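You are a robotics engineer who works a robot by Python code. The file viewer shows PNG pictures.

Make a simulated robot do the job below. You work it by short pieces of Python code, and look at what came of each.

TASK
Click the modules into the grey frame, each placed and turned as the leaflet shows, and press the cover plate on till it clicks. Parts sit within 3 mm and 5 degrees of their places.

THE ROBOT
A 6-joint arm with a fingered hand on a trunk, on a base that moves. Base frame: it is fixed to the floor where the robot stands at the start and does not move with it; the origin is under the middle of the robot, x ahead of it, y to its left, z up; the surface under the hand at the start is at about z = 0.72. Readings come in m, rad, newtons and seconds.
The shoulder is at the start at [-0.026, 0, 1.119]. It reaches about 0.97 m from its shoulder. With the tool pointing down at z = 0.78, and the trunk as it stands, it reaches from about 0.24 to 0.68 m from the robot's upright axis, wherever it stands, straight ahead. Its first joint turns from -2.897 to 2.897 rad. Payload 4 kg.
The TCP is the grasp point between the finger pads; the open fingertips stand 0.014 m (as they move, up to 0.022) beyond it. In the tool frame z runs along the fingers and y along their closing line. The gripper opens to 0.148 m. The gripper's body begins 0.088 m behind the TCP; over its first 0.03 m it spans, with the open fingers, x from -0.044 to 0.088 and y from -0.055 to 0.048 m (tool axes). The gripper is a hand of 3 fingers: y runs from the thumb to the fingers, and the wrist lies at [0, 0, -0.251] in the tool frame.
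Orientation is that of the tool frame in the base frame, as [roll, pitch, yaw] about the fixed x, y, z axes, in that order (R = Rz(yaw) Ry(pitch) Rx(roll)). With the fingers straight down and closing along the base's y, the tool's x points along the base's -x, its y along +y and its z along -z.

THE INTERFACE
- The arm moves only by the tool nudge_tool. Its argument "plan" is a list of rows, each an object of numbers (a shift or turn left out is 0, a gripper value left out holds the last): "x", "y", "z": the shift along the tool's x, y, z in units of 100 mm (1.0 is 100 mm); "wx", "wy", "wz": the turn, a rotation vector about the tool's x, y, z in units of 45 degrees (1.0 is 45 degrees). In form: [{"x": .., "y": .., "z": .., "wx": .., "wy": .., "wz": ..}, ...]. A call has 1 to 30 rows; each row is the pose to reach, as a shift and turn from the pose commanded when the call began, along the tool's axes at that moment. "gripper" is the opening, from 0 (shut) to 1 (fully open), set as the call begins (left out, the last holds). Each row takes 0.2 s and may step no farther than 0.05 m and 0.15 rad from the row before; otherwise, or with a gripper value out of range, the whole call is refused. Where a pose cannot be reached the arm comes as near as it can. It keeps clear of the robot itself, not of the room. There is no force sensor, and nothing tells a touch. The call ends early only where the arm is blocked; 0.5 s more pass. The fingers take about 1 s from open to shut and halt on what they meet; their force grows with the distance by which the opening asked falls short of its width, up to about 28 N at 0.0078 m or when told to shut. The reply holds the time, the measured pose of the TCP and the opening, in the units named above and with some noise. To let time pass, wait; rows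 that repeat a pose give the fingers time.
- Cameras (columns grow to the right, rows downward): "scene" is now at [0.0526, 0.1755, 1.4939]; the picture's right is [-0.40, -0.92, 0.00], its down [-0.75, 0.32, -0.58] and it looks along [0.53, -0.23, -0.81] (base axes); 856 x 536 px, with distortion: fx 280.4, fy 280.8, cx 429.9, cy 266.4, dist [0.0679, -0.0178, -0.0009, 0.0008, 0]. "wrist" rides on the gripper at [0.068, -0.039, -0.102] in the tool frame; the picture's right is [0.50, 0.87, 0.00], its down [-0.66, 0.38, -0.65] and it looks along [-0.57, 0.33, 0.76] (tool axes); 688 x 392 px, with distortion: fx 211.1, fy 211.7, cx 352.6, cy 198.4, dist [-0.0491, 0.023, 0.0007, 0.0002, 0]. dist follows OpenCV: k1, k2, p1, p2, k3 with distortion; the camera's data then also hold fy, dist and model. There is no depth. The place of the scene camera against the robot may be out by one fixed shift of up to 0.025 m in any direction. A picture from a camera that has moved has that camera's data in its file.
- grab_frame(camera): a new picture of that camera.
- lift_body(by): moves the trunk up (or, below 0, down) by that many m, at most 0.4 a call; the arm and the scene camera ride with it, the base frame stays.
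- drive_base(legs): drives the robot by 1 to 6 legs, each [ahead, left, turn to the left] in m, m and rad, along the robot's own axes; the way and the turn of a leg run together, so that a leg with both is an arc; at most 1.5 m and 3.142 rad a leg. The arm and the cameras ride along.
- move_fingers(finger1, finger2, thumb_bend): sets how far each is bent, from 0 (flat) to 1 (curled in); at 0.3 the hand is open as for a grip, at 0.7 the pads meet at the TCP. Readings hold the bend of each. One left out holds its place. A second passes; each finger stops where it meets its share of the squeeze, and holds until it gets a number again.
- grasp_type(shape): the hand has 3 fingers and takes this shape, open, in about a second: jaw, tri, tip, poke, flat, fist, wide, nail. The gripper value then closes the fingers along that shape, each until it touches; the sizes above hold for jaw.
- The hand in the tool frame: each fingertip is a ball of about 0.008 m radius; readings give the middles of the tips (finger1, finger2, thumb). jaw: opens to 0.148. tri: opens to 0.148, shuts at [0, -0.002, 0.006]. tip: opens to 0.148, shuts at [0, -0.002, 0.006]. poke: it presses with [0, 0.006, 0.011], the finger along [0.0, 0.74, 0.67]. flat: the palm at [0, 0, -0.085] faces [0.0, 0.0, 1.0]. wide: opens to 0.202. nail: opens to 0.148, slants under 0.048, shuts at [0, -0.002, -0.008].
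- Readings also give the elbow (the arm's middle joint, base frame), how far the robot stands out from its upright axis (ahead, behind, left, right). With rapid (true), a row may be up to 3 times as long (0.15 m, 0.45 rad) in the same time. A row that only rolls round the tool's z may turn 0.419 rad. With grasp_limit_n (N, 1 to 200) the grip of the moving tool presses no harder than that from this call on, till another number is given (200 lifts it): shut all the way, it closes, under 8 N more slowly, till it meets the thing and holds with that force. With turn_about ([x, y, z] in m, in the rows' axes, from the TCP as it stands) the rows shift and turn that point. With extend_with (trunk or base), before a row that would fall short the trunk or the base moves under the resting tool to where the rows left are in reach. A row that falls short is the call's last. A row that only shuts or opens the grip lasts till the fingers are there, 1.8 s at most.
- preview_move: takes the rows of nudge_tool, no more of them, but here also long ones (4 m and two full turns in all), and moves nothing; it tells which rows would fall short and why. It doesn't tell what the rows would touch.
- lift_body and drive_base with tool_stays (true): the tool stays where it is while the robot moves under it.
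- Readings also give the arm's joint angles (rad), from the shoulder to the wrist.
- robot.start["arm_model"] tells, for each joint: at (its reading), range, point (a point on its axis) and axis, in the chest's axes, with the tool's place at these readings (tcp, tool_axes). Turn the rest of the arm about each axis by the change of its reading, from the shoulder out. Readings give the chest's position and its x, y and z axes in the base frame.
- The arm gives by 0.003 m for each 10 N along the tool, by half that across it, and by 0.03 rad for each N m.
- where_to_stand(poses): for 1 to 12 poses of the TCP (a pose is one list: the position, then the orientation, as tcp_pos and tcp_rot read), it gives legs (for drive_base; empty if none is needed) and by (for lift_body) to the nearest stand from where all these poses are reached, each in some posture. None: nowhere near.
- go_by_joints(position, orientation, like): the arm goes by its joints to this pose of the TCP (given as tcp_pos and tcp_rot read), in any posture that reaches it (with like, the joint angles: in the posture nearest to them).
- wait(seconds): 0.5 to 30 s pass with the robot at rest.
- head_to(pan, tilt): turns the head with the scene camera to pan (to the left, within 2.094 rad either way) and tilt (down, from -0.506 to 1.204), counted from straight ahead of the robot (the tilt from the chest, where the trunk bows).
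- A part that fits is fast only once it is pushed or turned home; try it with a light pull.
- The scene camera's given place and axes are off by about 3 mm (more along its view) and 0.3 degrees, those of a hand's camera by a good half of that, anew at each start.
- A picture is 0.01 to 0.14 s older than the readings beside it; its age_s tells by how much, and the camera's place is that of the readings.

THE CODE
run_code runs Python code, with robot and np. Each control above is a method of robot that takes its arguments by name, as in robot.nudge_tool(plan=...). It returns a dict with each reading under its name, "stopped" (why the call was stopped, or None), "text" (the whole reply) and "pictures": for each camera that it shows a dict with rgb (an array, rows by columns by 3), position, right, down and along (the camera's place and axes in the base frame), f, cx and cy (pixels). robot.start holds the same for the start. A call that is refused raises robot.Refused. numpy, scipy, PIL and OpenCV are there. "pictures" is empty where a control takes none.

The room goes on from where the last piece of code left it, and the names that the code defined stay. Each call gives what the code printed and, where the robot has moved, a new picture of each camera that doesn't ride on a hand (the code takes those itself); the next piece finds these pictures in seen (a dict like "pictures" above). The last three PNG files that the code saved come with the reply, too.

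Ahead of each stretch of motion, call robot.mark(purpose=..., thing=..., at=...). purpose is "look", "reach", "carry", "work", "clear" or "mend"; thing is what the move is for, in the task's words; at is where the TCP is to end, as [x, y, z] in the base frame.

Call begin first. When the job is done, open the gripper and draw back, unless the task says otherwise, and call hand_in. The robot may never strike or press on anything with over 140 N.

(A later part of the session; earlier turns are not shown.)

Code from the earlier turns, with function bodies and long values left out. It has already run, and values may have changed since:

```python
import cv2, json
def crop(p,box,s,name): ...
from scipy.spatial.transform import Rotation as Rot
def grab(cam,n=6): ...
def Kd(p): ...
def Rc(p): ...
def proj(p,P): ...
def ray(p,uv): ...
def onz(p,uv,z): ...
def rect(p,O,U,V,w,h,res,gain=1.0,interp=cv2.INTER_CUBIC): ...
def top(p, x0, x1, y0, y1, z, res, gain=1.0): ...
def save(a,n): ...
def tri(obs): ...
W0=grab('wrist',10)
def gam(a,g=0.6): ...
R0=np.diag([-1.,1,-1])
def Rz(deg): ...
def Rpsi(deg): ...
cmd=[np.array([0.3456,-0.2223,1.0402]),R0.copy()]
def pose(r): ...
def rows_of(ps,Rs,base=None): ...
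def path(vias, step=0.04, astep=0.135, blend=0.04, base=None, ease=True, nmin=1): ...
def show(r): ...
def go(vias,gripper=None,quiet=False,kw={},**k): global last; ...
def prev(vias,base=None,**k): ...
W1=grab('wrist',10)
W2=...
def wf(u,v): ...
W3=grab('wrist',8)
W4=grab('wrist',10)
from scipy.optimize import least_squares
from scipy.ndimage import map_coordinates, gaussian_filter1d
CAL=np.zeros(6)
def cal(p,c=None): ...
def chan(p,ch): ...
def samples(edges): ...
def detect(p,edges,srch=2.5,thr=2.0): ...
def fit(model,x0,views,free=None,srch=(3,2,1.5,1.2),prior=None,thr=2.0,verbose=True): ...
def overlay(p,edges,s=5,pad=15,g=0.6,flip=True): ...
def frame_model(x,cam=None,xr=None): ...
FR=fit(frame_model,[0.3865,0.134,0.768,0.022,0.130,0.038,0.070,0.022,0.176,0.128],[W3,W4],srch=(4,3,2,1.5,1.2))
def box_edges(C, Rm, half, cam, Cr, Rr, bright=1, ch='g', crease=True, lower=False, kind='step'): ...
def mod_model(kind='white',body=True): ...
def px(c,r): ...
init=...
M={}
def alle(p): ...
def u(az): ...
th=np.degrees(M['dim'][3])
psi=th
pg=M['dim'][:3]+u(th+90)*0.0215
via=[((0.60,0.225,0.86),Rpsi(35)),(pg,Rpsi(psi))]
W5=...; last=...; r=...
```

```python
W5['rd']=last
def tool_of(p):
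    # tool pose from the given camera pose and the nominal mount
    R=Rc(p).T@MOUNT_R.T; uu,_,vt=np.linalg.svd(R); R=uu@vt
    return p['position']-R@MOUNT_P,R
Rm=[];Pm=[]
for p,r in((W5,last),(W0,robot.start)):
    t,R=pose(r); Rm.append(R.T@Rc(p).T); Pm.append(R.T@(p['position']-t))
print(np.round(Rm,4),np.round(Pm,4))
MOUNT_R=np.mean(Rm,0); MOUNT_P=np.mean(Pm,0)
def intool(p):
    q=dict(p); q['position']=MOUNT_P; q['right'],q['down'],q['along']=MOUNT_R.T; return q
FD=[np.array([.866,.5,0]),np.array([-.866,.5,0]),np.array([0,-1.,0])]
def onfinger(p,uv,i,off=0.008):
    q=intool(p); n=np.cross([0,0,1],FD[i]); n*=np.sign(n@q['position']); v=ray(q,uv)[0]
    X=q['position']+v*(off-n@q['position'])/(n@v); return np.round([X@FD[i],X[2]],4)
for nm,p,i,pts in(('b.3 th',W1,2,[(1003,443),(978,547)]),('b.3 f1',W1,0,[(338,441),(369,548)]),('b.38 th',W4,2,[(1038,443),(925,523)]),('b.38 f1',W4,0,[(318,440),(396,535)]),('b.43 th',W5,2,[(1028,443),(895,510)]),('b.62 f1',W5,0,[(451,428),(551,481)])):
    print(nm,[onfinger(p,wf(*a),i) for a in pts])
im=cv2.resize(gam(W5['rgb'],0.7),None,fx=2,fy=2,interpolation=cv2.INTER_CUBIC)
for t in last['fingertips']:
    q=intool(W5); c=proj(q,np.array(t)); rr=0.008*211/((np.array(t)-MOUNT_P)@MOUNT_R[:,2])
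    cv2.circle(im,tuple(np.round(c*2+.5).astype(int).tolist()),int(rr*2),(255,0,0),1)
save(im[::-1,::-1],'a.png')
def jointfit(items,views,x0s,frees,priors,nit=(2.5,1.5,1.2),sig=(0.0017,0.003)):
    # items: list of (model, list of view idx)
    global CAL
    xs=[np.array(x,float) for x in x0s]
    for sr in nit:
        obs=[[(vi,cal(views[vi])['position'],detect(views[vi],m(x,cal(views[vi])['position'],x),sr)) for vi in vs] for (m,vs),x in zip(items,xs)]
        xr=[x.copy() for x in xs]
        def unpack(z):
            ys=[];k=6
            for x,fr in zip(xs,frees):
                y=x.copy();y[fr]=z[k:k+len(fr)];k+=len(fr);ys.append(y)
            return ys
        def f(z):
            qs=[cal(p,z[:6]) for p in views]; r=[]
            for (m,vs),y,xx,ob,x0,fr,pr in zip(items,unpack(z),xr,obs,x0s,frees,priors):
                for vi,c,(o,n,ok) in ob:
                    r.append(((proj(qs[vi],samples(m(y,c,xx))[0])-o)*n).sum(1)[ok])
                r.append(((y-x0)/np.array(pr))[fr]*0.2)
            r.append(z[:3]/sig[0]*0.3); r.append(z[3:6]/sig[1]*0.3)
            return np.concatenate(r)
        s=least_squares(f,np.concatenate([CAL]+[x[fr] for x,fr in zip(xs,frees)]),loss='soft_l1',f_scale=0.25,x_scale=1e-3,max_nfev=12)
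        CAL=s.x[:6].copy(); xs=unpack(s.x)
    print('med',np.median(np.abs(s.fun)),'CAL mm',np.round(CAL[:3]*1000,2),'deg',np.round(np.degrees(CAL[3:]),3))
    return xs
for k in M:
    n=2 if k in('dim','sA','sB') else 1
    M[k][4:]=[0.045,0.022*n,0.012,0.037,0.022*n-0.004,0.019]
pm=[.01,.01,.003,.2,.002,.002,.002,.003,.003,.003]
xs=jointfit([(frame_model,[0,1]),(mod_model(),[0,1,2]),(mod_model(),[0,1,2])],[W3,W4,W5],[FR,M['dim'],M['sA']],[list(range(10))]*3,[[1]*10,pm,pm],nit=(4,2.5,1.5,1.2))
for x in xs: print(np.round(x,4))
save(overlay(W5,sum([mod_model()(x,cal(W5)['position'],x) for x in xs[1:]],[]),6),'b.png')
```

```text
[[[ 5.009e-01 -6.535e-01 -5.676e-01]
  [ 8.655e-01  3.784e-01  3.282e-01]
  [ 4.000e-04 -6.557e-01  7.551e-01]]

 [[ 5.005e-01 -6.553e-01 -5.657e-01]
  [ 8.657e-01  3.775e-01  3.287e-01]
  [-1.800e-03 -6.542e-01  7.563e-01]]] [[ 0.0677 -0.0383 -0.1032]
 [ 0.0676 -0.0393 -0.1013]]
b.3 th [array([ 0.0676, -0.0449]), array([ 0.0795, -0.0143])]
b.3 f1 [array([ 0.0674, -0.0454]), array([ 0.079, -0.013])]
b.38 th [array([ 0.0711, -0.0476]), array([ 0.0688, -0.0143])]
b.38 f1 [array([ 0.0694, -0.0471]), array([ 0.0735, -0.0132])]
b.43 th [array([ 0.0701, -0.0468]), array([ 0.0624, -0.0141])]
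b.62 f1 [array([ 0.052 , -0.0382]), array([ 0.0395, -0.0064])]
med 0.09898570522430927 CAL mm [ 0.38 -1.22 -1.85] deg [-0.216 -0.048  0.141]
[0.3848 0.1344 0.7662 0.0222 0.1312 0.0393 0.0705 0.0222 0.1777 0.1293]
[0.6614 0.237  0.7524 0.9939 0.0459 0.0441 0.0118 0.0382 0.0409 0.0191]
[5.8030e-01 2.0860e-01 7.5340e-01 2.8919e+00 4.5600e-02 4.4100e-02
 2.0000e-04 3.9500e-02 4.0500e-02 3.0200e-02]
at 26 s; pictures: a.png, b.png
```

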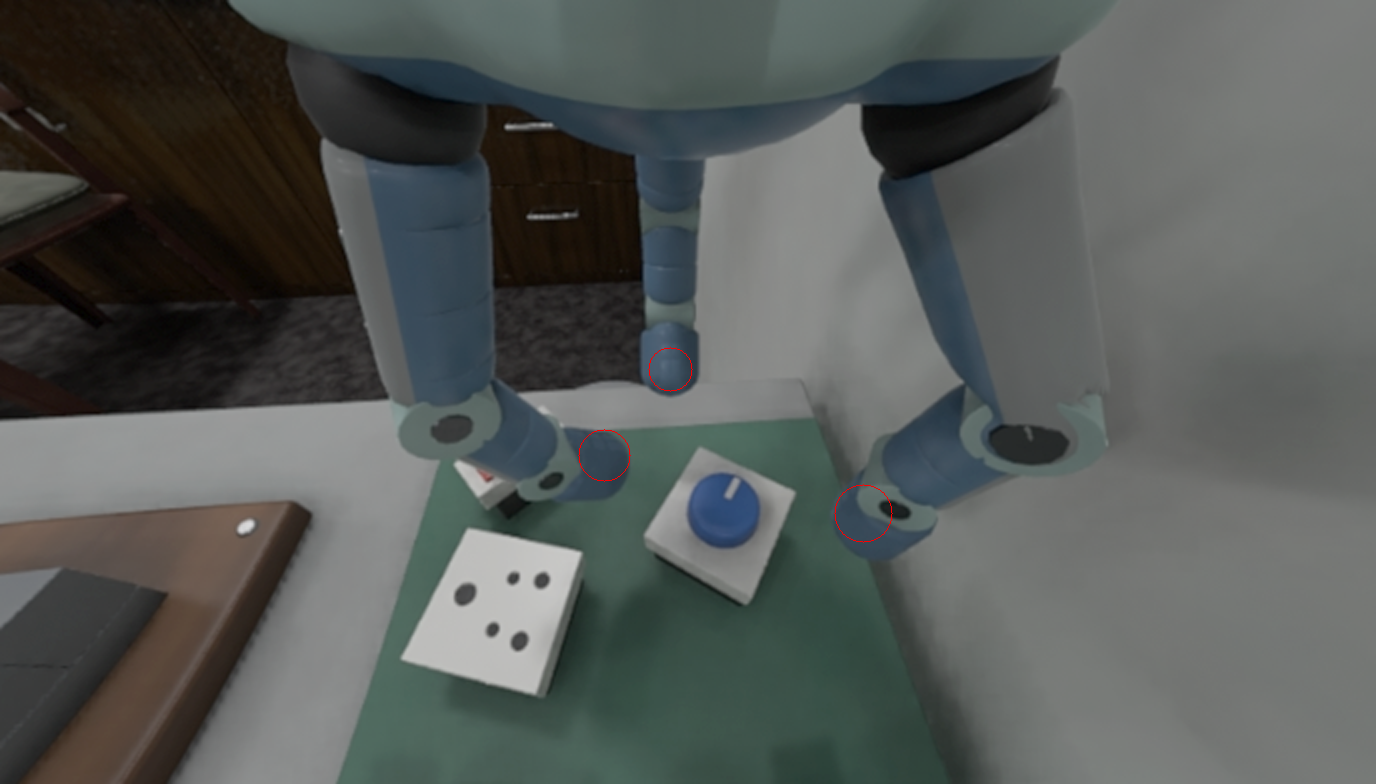

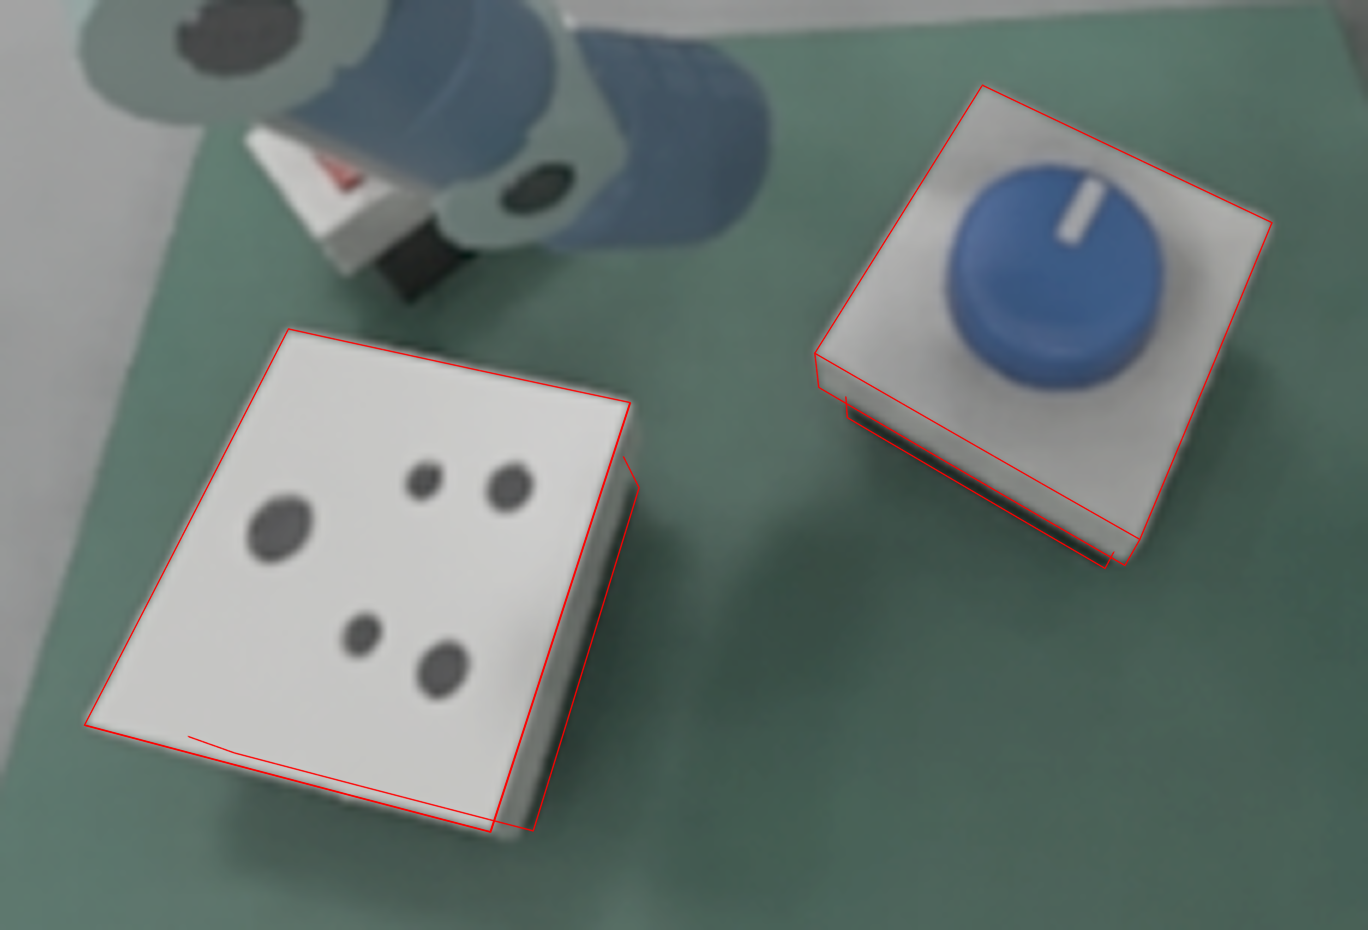

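```python
for i in range(4):
    r=robot.grab_frame(camera='wrist'); p=r['pictures']['wrist']; print(p['position'],p['along'],p['right'],p['age_s'])
print(r['text'],r['taken'])
print(tool_of(W5)[0],cmd[0])
for nm,p in(('W0',W0),('W1',W1),('W2',W2),('W3',W3),('W4',W4),('W5',W5)):
    t,R=tool_of(p); print(nm,np.round(t,4),np.round(Rot.from_matrix(R@R0.T).as_euler('xyz',degrees=True),2))
```

```text
[0.6368 0.1702 0.9081] [ 0.0385  0.6517 -0.7575] [-0.9986  0.0535 -0.0047] 0.024
[0.6368 0.1702 0.9081] [ 0.0385  0.6517 -0.7575] [-0.9986  0.0535 -0.0047] 0.024
[0.6368 0.1702 0.9081] [ 0.0385  0.6517 -0.7575] [-0.9986  0.0535 -0.0047] 0.024
[0.6368 0.1702 0.9081] [ 0.0385  0.6517 -0.7575] [-0.9986  0.0535 -0.0047] 0.024
taken 
[0.64176892 0.24772542 0.80563989] [0.64197363 0.24793495 0.805     ]
W0 [ 0.3455 -0.2227  1.0392] [-0.01  0.08 -0.05]
W1 [ 0.31   -0.5205  0.9284] [  0.12  -0.04 -35.27]
W2 [ 0.4895 -0.3313  1.0866] [ -0.08  -0.18 -64.81]
W3 [0.4172 0.0829 1.0391] [ -0.08  -0.06 -40.  ]
W4 [0.4534 0.1537 0.8838] [ -0.34   0.07 -27.97]
W5 [0.6418 0.2477 0.8056] [-3.500e-01 -2.000e-02  5.688e+01]
at 26 s; pictures: none, as the robot has not moved
```

```python
FR=xs[0]; M['dim'][:4]=xs[1][:4]
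th=np.degrees(M['dim'][3])
g=np.array([0.6610,0.2367,0])+u(th+90)*0.0222; g[2]=0.754
go([(g,Rpsi(th))],step=0.02)
W6=grab('wrist',4)
r=robot.move_fingers(finger1=0.675,finger2=0.675,thumb_bend=0.6); last=r; show(r); print(r['fingertips'])
W7=grab('wrist',6)
def wsave(p,n,box=(150,60,540,330),s=4,g=0.7):
    a=gam(p['rgb'],g)[::-1,::-1][box[1]:box[3],box[0]:box[2]]
    save(cv2.resize(a,None,fx=s,fy=s,interpolation=cv2.INTER_CUBIC),n)
wsave(W6,'a.png',s=3);wsave(W7,'b.png',s=3)
```

```text
t 27.2 stop None tcp [0.6429 0.2494 0.7552] err mm [0.5 0.6 1.2] deg [-0.22 -0.24 -0.08] grip 0.0594 bend [0.62, 0.62, 0.43] q [-0.099, 1.052, 0.0, 1.166, -0.023, 0.782, -2.449]
t 28.4 stop None tcp [0.6433 0.2485 0.7555] err mm [ 0.9 -0.3  1.5] deg [-0.25 -0.49  0.04] grip 0.0396 bend [0.65, 0.65, 0.55] q [-0.099, 1.049, 0.0, 1.171, -0.026, 0.778, -2.447]
[[0.0127, 0.0107, 0.0069], [-0.013, 0.0099, 0.0073], [0.0008, -0.0421, 0.007]]
at 28 s; pictures: scene, a.png, b.png
```

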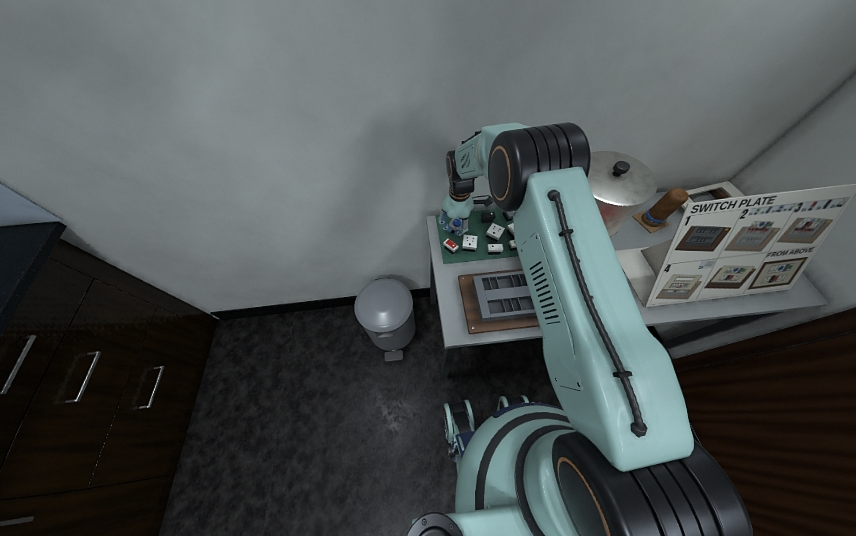

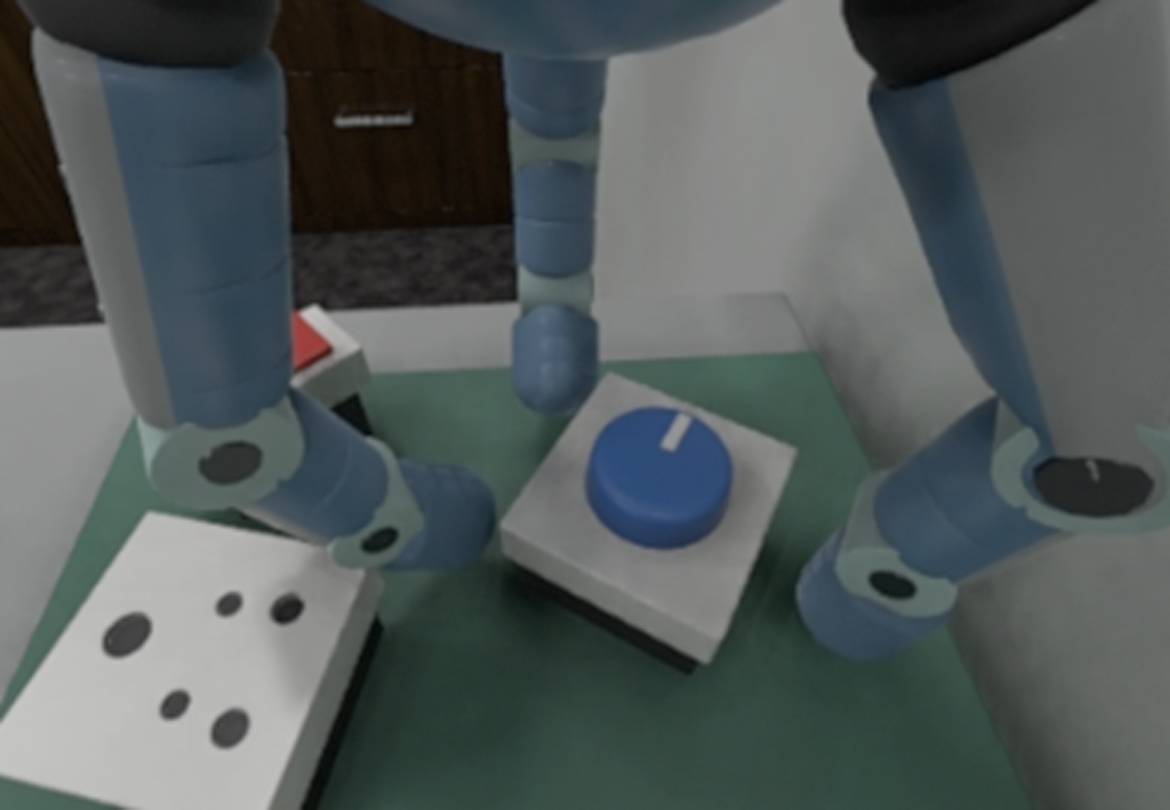

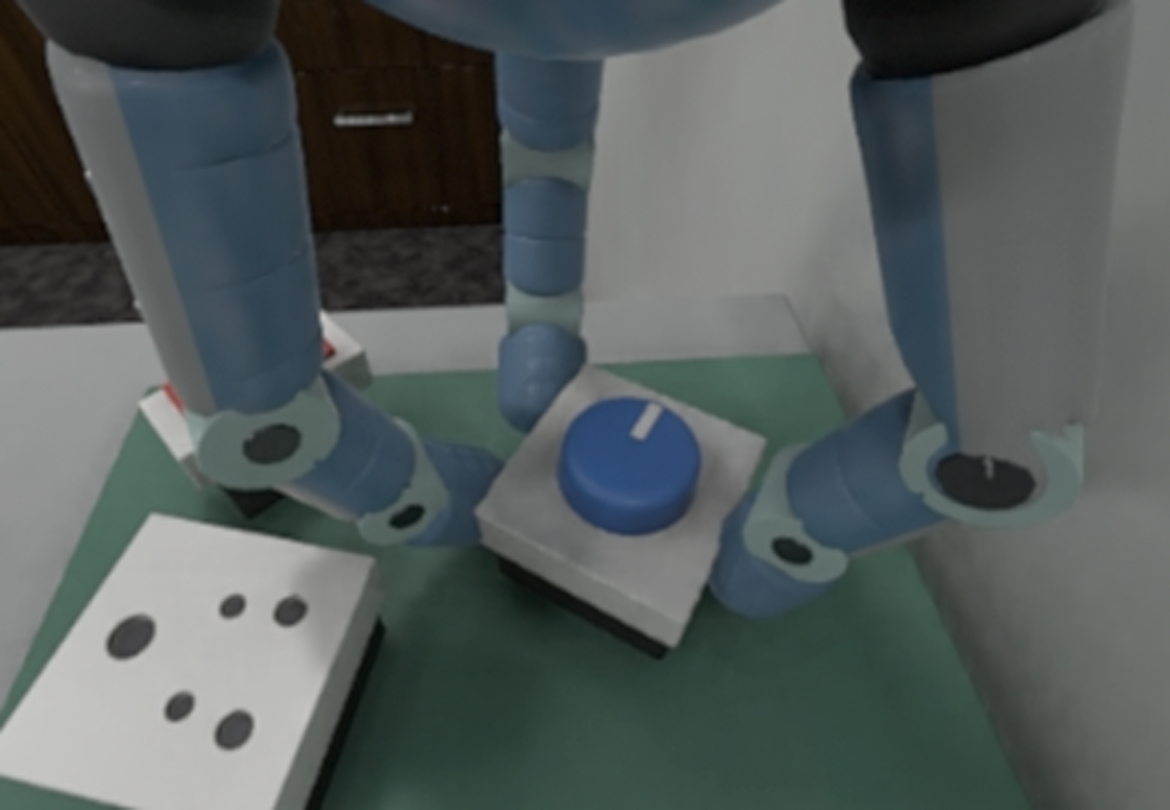

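```python
MOUNT_P=np.array([0.0677,-0.0390,-0.1020])
def inhand(p):
    q={k:v for k,v in p.items()}; q['position']=R0@MOUNT_P; q['right'],q['down'],q['along']=(R0@MOUNT_R).T; return q
def fmask(p,tips,grow=0.002):
    # mask of the fingers, drawn from the fingertip readings
    q=cal(intool(p)); m=np.zeros(p['rgb'].shape[:2],np.uint8)
    for i,t in enumerate(tips):
        t=np.array(t); r=t@FD[i]; lat=t-FD[i]*r; lat[2]=0
        j2=np.array([np.interp(r,[.008,.023,.060,.067,.082],[.025,.0395,.0624,.071,.0795]),np.interp(r,[.008,.023,.06,.082],[-.007,-.0064,-.0141,-.014])])
        j1=np.array([np.interp(r,[.008,.023,.060,.082],[.040,.052,.070,.0675]),np.interp(r,[.008,.023,.06,.082],[-.037,-.0382,-.047,-.045])])
        pts=[(t,.008),(FD[i]*j2[0]+lat+[0,0,j2[1]],.0105),(FD[i]*j1[0]+lat+[0,0,j1[1]],.011),(FD[i]*.04+[0,0,-.085],.012)]
        for (a,ra),(b,rb) in zip(pts,pts[1:]):
            for s in np.linspace(0,1,10):
                X=a+(b-a)*s; d=np.linalg.norm(X-q['position']); rr=ra+(rb-ra)*s+grow
                v=(X-q['position'])/d; e1=np.cross(v,[0,0,1.]); e1/=np.linalg.norm(e1); e2=np.cross(v,e1)
                c=proj(q,X+rr*(np.cos(np.arange(16)*np.pi/8)[:,None]*e1+np.sin(np.arange(16)*np.pi/8)[:,None]*e2))
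                if c.min()>-5e3: cv2.fillPoly(m,[np.round(c).astype(np.int32)],1)
    return m>0
DIM={1:[0.045,0.022,0.012,0.037,0.018,0.019],2:[0.045,0.044,0.012,0.037,0.040,0.019]}
def held(p,x0,n,kind='white',srch=(3,2,1.5,1.2),tiltsig=0.03,name='a.png',zsig=0.01):
    q=inhand(p); q['mask']=fmask(p,last['fingertips'],-0.001)
    x=list(x0[:4])+DIM[n]+[0,0]
    x=fit(mod_model(kind),x,[q],free=[0,1,2,3,10,11],srch=srch,prior=[.01,.01,zsig,.2]+[1]*6+[tiltsig]*2,thr=1.2)
    print('held mm',np.round(x[:3]*1000,1),'yaw',np.round(np.degrees(x[3]),1),'tilt',np.round(np.degrees(x[10:]),1))
    if name: save(overlay(q,mod_model(kind)(x,cal(q)['position'],x),7,25),name)
    return x
tips7=last['fingertips']
H6=held(W6,[0,-0.0222,-0.002,0],2,name='a.png',srch=(4,3,2,1.5,1.2))
H7=held(W7,[0,-0.018,-0.002,0],2,name='b.png',srch=(4,3,2,1.5,1.2))
im=cv2.resize(gam(W7['rgb'],0.7),None,fx=4,fy=4,interpolation=cv2.INTER_CUBIC)
for t in tips7:
    q=cal(intool(W7)); c=proj(q,np.array(t)); rr=0.008*211/((np.array(t)-MOUNT_P)@MOUNT_R[:,2])
    cv2.circle(im,tuple(np.round(c*4+1.5).astype(int).tolist()),int(rr*4),(255,0,0),1)
save(im[::-1,::-1][400:1300,800:2100],'c.png')
```

```text
n 73 med res px 0.208
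held mm [ -1.3 -22.7  -0.5] yaw -0.7 tilt [-0.9 -0.2]
n 76 med res px 0.182
held mm [ -1.3 -16.2  -1.1] yaw 0.2 tilt [ 0.6 -0.3]
at 28 s; pictures: a.png, b.png, c.png
```

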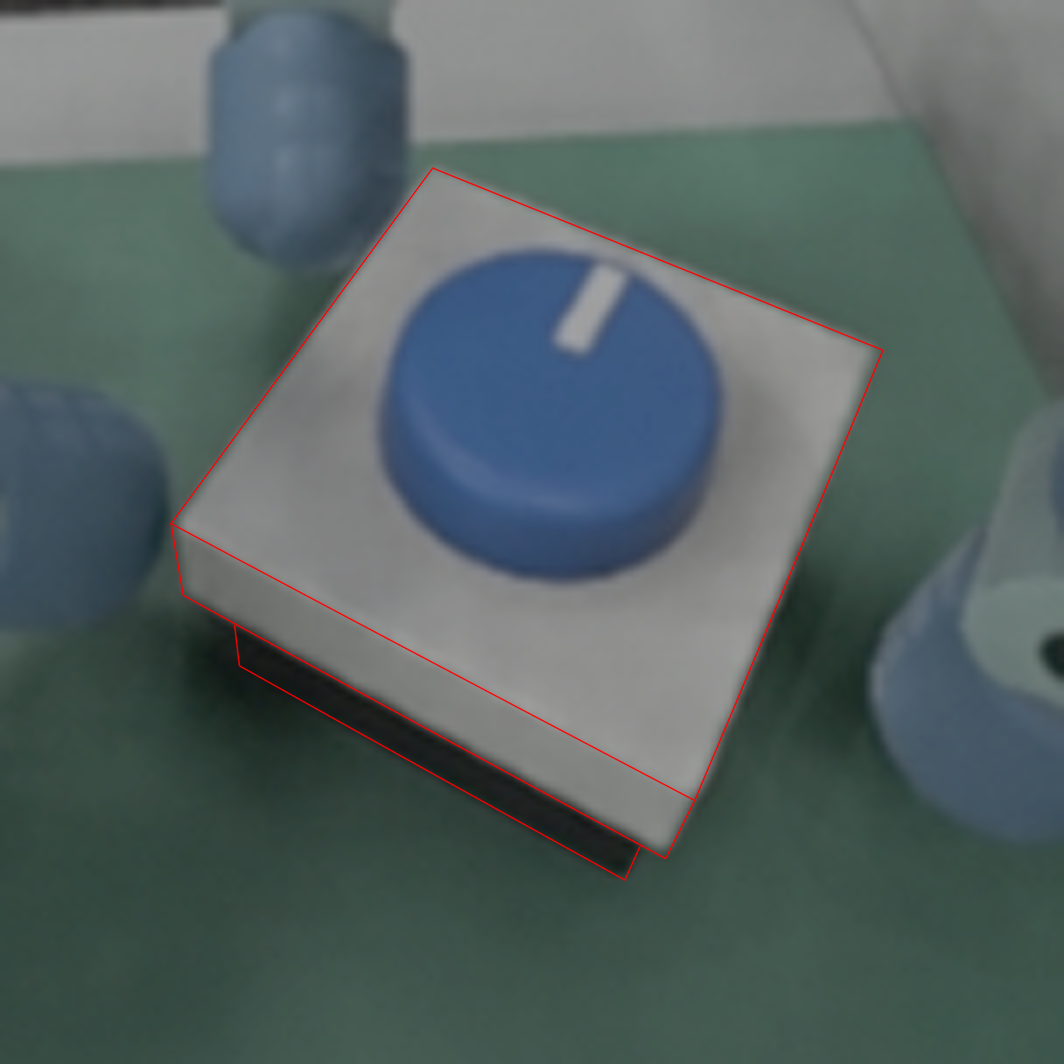

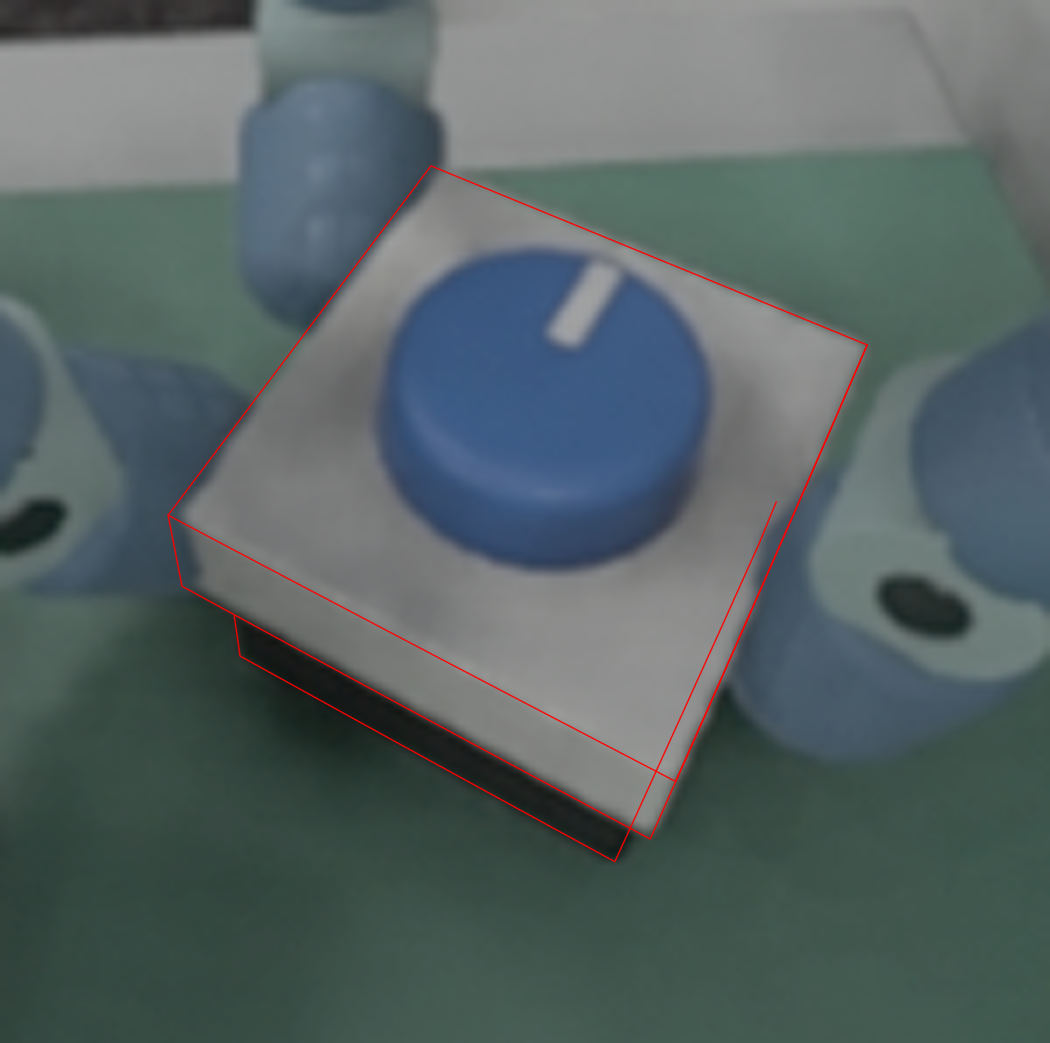

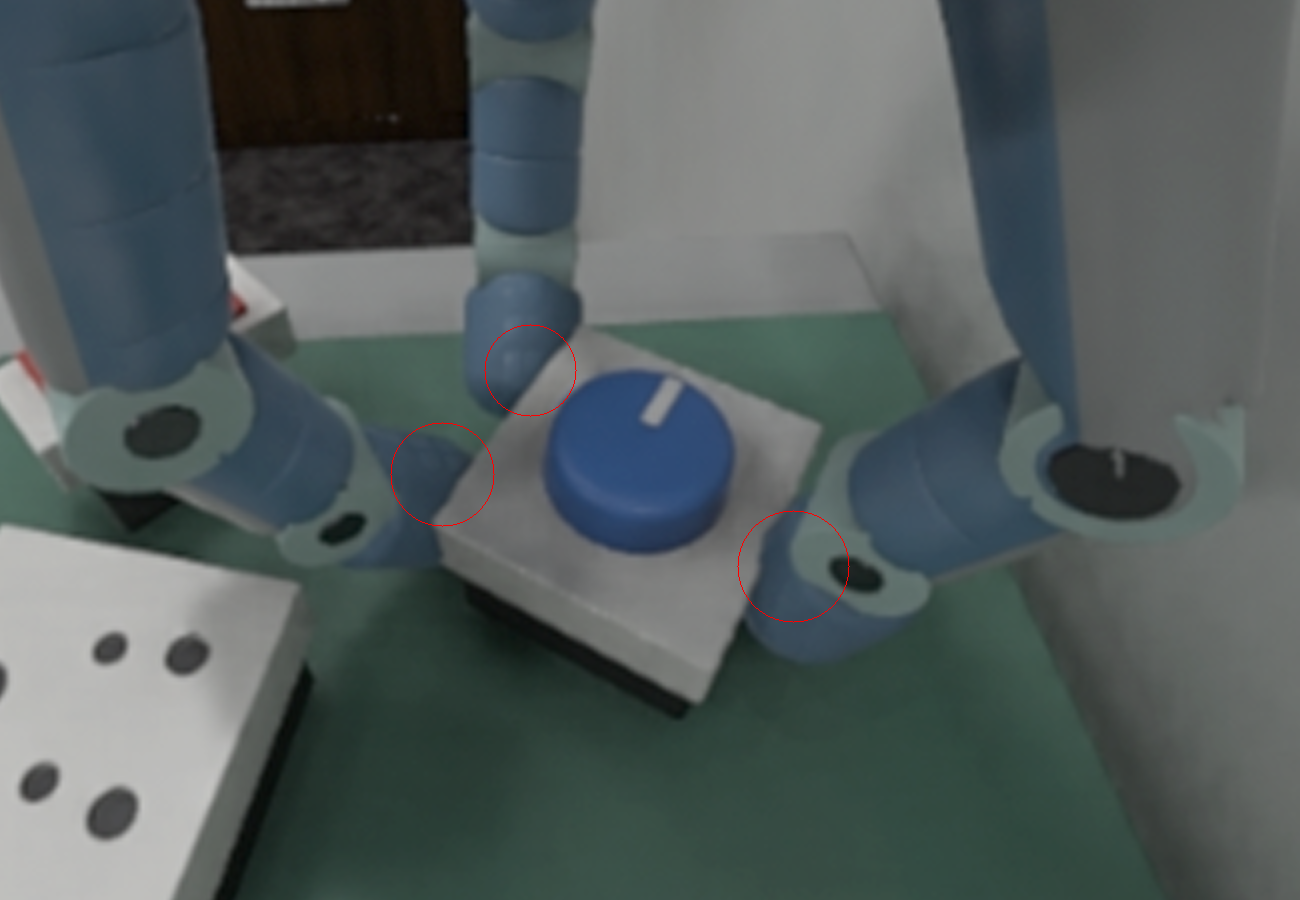

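```python
FRD=[0.1322,0.0399,0.0712,0.0224,0.1792,0.1303]
FR=np.array([0.3855,0.1341,0.7645,0.023]+FRD)
SL={'w2':(1,2.5),'w1':(1,1.5),'dim':(1,0),'grey':(1,-1.5),'green':(1,-2.5),'sA':(-1,2),'black':(-1,.5),'red':(-1,-.5),'sB':(-1,-2)}
NW={k:(2 if k in('dim','sA','sB') else 1) for k in SL}
def slot(k,F=None):
    F=FR if F is None else F; t=np.degrees(F[3])
    return F[:3]+u(t)*SL[k][0]*F[6]/2+u(t+90)*SL[k][1]*F[7]
def tcp_for(Hx,top,yaw):
    # hand pose that puts the held module's top centre at top, its x axis at azimuth yaw
    ps=yaw-np.degrees(Hx[3]); return top-Rz(ps)@Hx[:3],ps
robot.mark(purpose="carry",thing="dimmer module",at=list(slot('dim')+[0,0.016,0.013]))
p,ps=tcp_for(H7,slot('dim')+[0,0,0.031+0.008],np.degrees(FR[3]))
up=cmd[0]+[0,0,0.065]
go([(up,cmd[1]),(p+[0.02,0.01,0.025],Rpsi(ps+3)),(p,Rpsi(ps))],step=0.035)
print(last['fingertips'])
W8=grab('wrist',4)
wsave(W8,'a.png',(0,0,688,392),2)
H8=held(W8,H7,2,name='b.png')
```

```text
t 31.0 stop None tcp [0.4215 0.1524 0.8057] err mm [-0.6  1.3  1.1] deg [ 0.09 -0.17  0.22] grip 0.0393 bend [0.65, 0.65, 0.55] q [0.084, 0.581, 0.0, 2.133, 0.049, 0.286, -1.724]
[[0.0127, 0.0107, 0.0069], [-0.013, 0.0099, 0.0073], [0.0008, -0.0421, 0.007]]
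n 54 med res px 0.108
held mm [ -0.3 -17.   -2.7] yaw 0.7 tilt [ 4.2 -1.9]
at 31 s; pictures: scene, a.png, b.png
```

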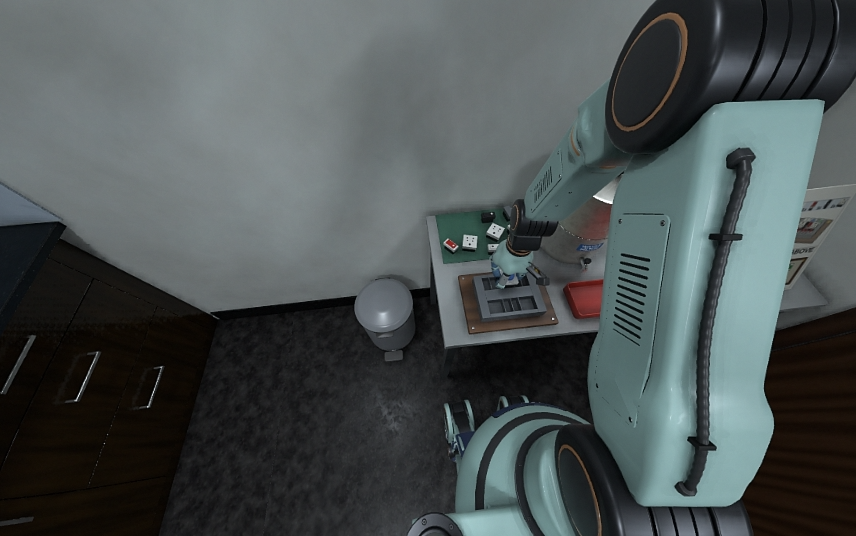

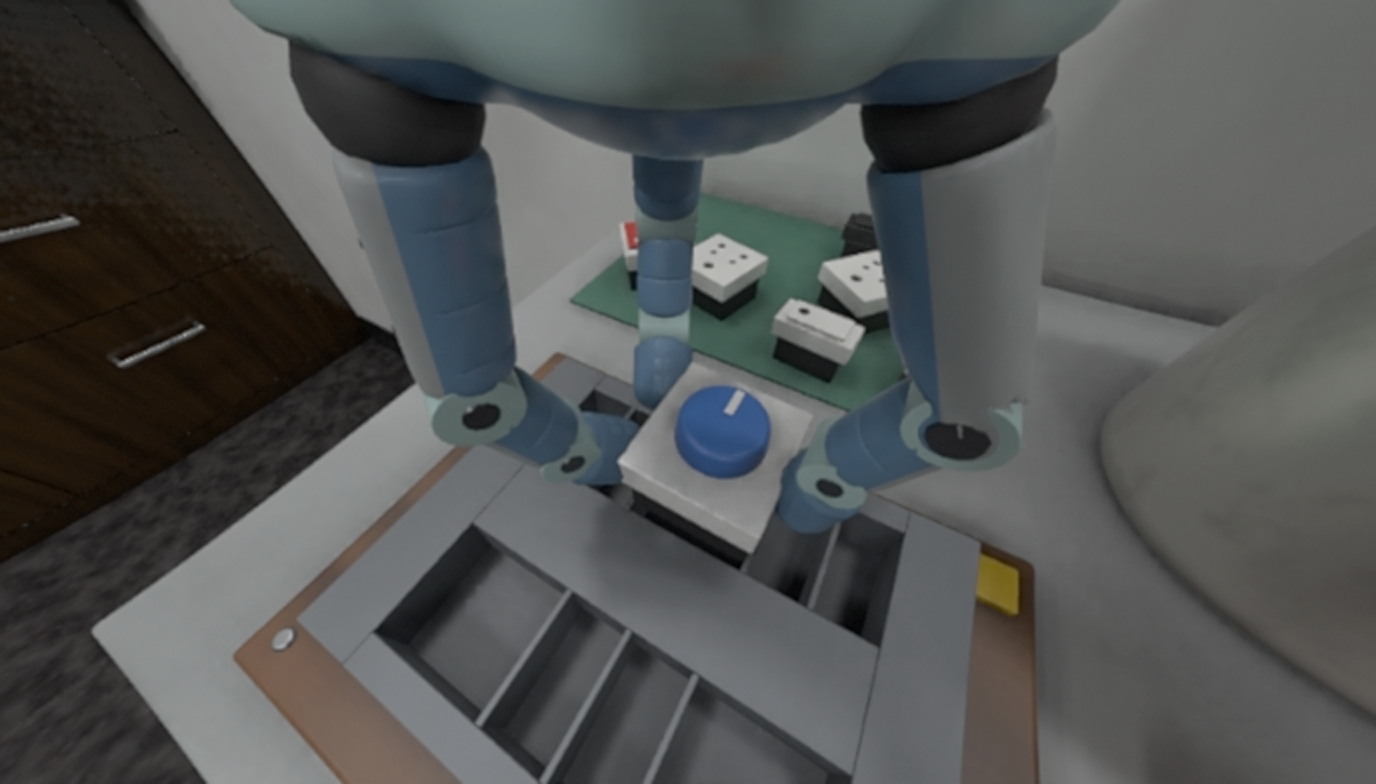

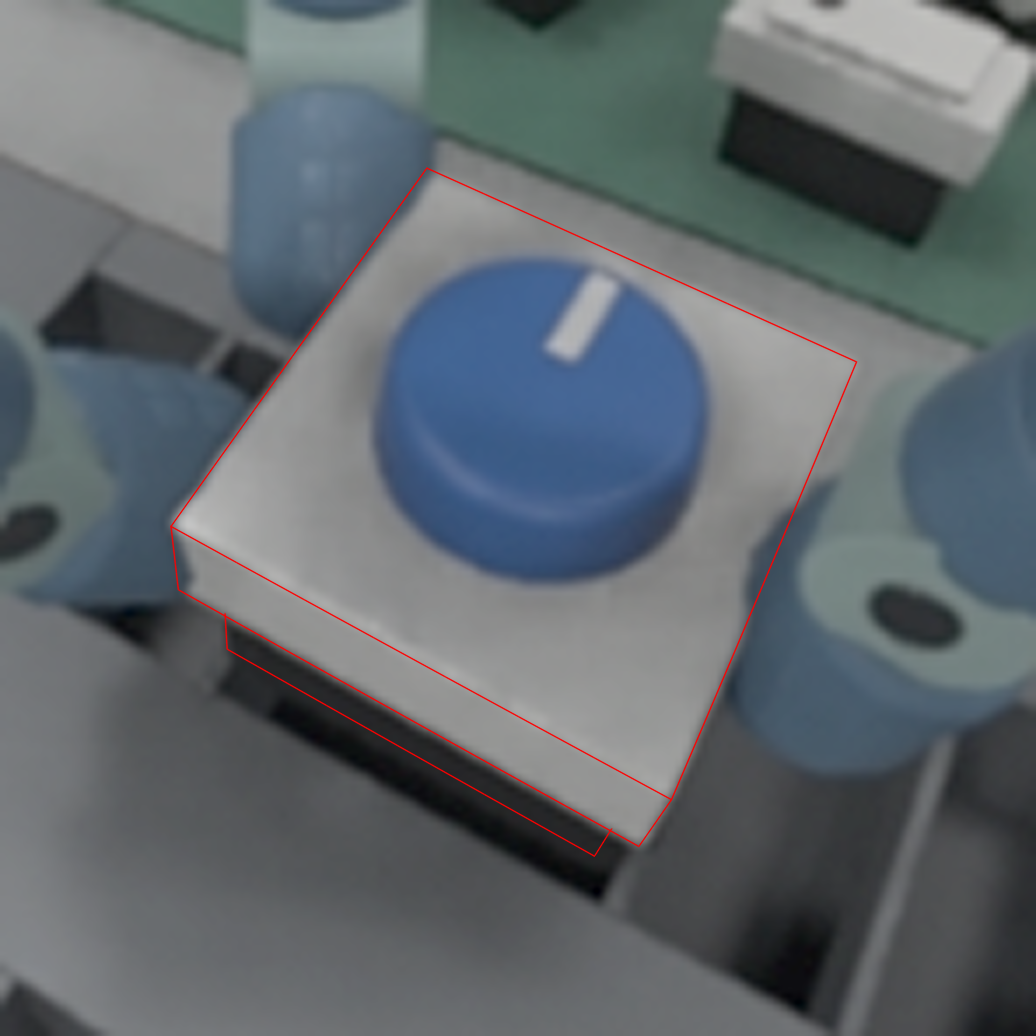

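```python
def blob(p):
    a=p['rgb'].astype(float); m=(a[...,2]>2.2*a[...,0])&(a[...,2]>30); m[:,:300]=0;m[:,350:]=0;m[:145]=0;m[205:]=0
    yy,xx=np.nonzero(m); return xx.mean(),yy.mean(),len(xx)
print(blob(W7),blob(W8))
def hullmask(q,x,grow=0.001):
    R=Rot.from_euler('xyz',[x[10],x[11],x[3]]).as_matrix() if len(x)>10 else Rz(np.degrees(x[3]))
    m=np.zeros(q['rgb'].shape[:2],np.uint8)
    for l,w,z0,z1 in((x[4],x[5],0.003,-x[6]),(x[7],x[8],-x[6],-x[6]-x[9])):
        if l==0: continue
        P=np.array([[a*(l/2+grow),b*(w/2+grow),c] for a in(1,-1) for b in(1,-1) for c in(z0+grow,z1-grow)])@R.T+x[:3]
        c=proj(cal(q),P)
        if c.min()>-5e3: cv2.fillPoly(m,[cv2.convexHull(np.round(c).astype(np.int32))],1)
    return m>0
placed=[]
def seated(k,F=None):
    F=FR if F is None else F
    return np.array(list(slot(k,F)+[0,0,0.012])+[F[3]]+DIM[NW[k]][:3]+[0,0,0])
def setmask(p,Hx=None,tips=None):
    m=fmask(p,tips or last['fingertips'])
    m[310:,:]=True
    if Hx is not None: m|=hullmask(inhand(p),Hx)
    for k in placed: m|=hullmask(p,seated(k))
    p['mask']=m
def frame_in(x,cam=None,xr=None):
    E=frame_model(x[:10],cam,xr)
    if len(x)>10:
        R=Rot.from_rotvec([x[10],x[11],0]).as_matrix(); C=x[:3]
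        E=[(C+R@(e[0]-C),C+R@(e[1]-C))+e[2:] for e in E]
    return E
setmask(W8,H7)
F8=fit(frame_in,list(FR)+[0,0],[W8],free=[0,1,2,3,10,11],srch=(4,3,2,1.5),prior=[.003,.003,.003,.01]+[1]*6+[.003,.003],thr=1.2)
print(np.round(F8,4))
F8b=fit(frame_in,F8,[W8],free=[0,1,2,3,4,5,6,8,9,10,11],srch=(2,1.5),prior=[.003,.003,.003,.01]+[.01]*6+[.003,.003],thr=1.2)
print(np.round(F8b,4))
a=overlay(W8,frame_in(F8),4); save(a,'a.png')
def world_of(p,Hx):
    t,R=tool_of(p); Hh=R@R0.T
    return t+Hh@Hx[:3],np.degrees(Hx[3])+Rot.from_matrix(Hh).as_euler('xyz',degrees=True)[2],Hh
c,yw,Hh=world_of(W8,H7); print(c,yw,Rot.from_matrix(Hh).as_euler('xyz',degrees=True),'slot',slot('dim',F8),slot('dim',F8b),np.degrees(F8[3]))
```

```text
(np.float64(328.1015727391874), np.float64(175.42726081258192), 1526) (np.float64(326.59846055163564), np.float64(174.79602309172546), 1559)
n 146 med res px 0.187
[3.857e-01 1.339e-01 7.665e-01 2.060e-02 1.322e-01 3.990e-02 7.120e-02
 2.240e-02 1.792e-01 1.303e-01 1.400e-03 1.000e-04]
n 151 med res px 0.088
[3.857e-01 1.339e-01 7.663e-01 2.230e-02 1.326e-01 3.970e-02 7.140e-02
 2.240e-02 1.794e-01 1.301e-01 4.000e-04 4.500e-03]
[0.42076801 0.13436709 0.8038495 ] 1.4738730568044356 [-0.02787445 -0.14542482  1.22830288] slot [0.42125569 0.13461695 0.76648449] [0.42145156 0.13469377 0.7663391 ] 1.1777923560116714
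at 31 s; pictures: a.png
```

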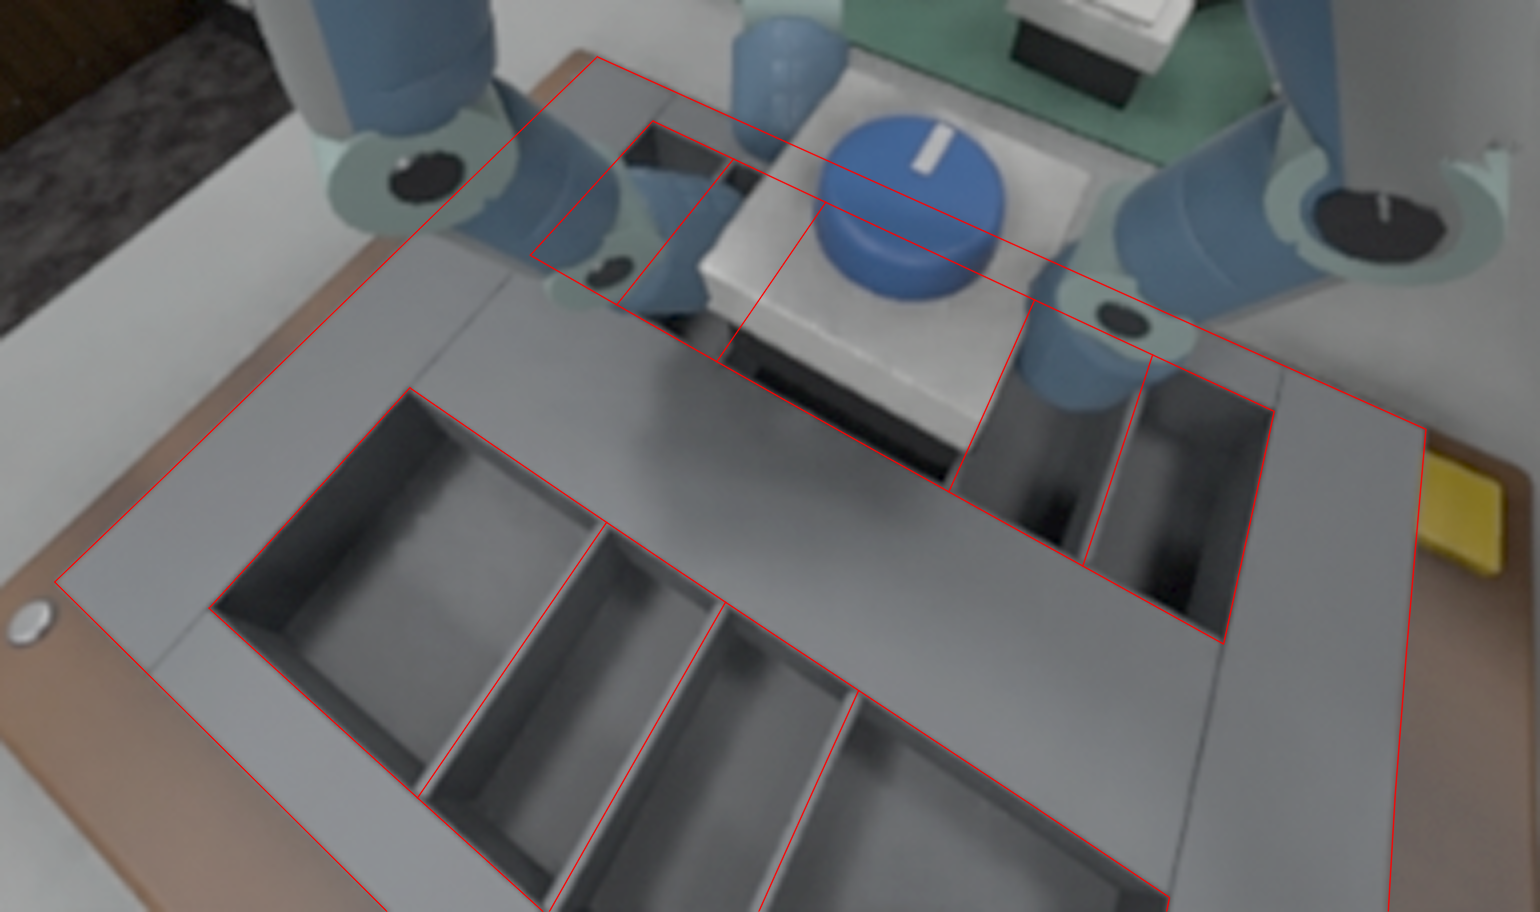

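```python
def hov(p,x,kind='white',s=9,g=0.6):
    q=inhand(p); return overlay(q,mod_model(kind)(x,cal(q)['position'],x),s,14,g)
def zoom(p,box,s=9,g=0.5):
    return cv2.resize(gam(p['rgb'][box[1]:box[3],box[0]:box[2]],g),None,fx=s,fy=s,interpolation=cv2.INTER_CUBIC)[::-1,::-1]
save(np.hstack([hov(W7,H7,s=7,g=0.45),hov(W8,H7,s=7,g=0.45)]),'a.png')
save(np.hstack([zoom(W7,(270,100,390,225),7),zoom(W8,(270,100,390,225),7)]),'b.png')
```

```text
at 31 s; pictures: a.png, b.png
```

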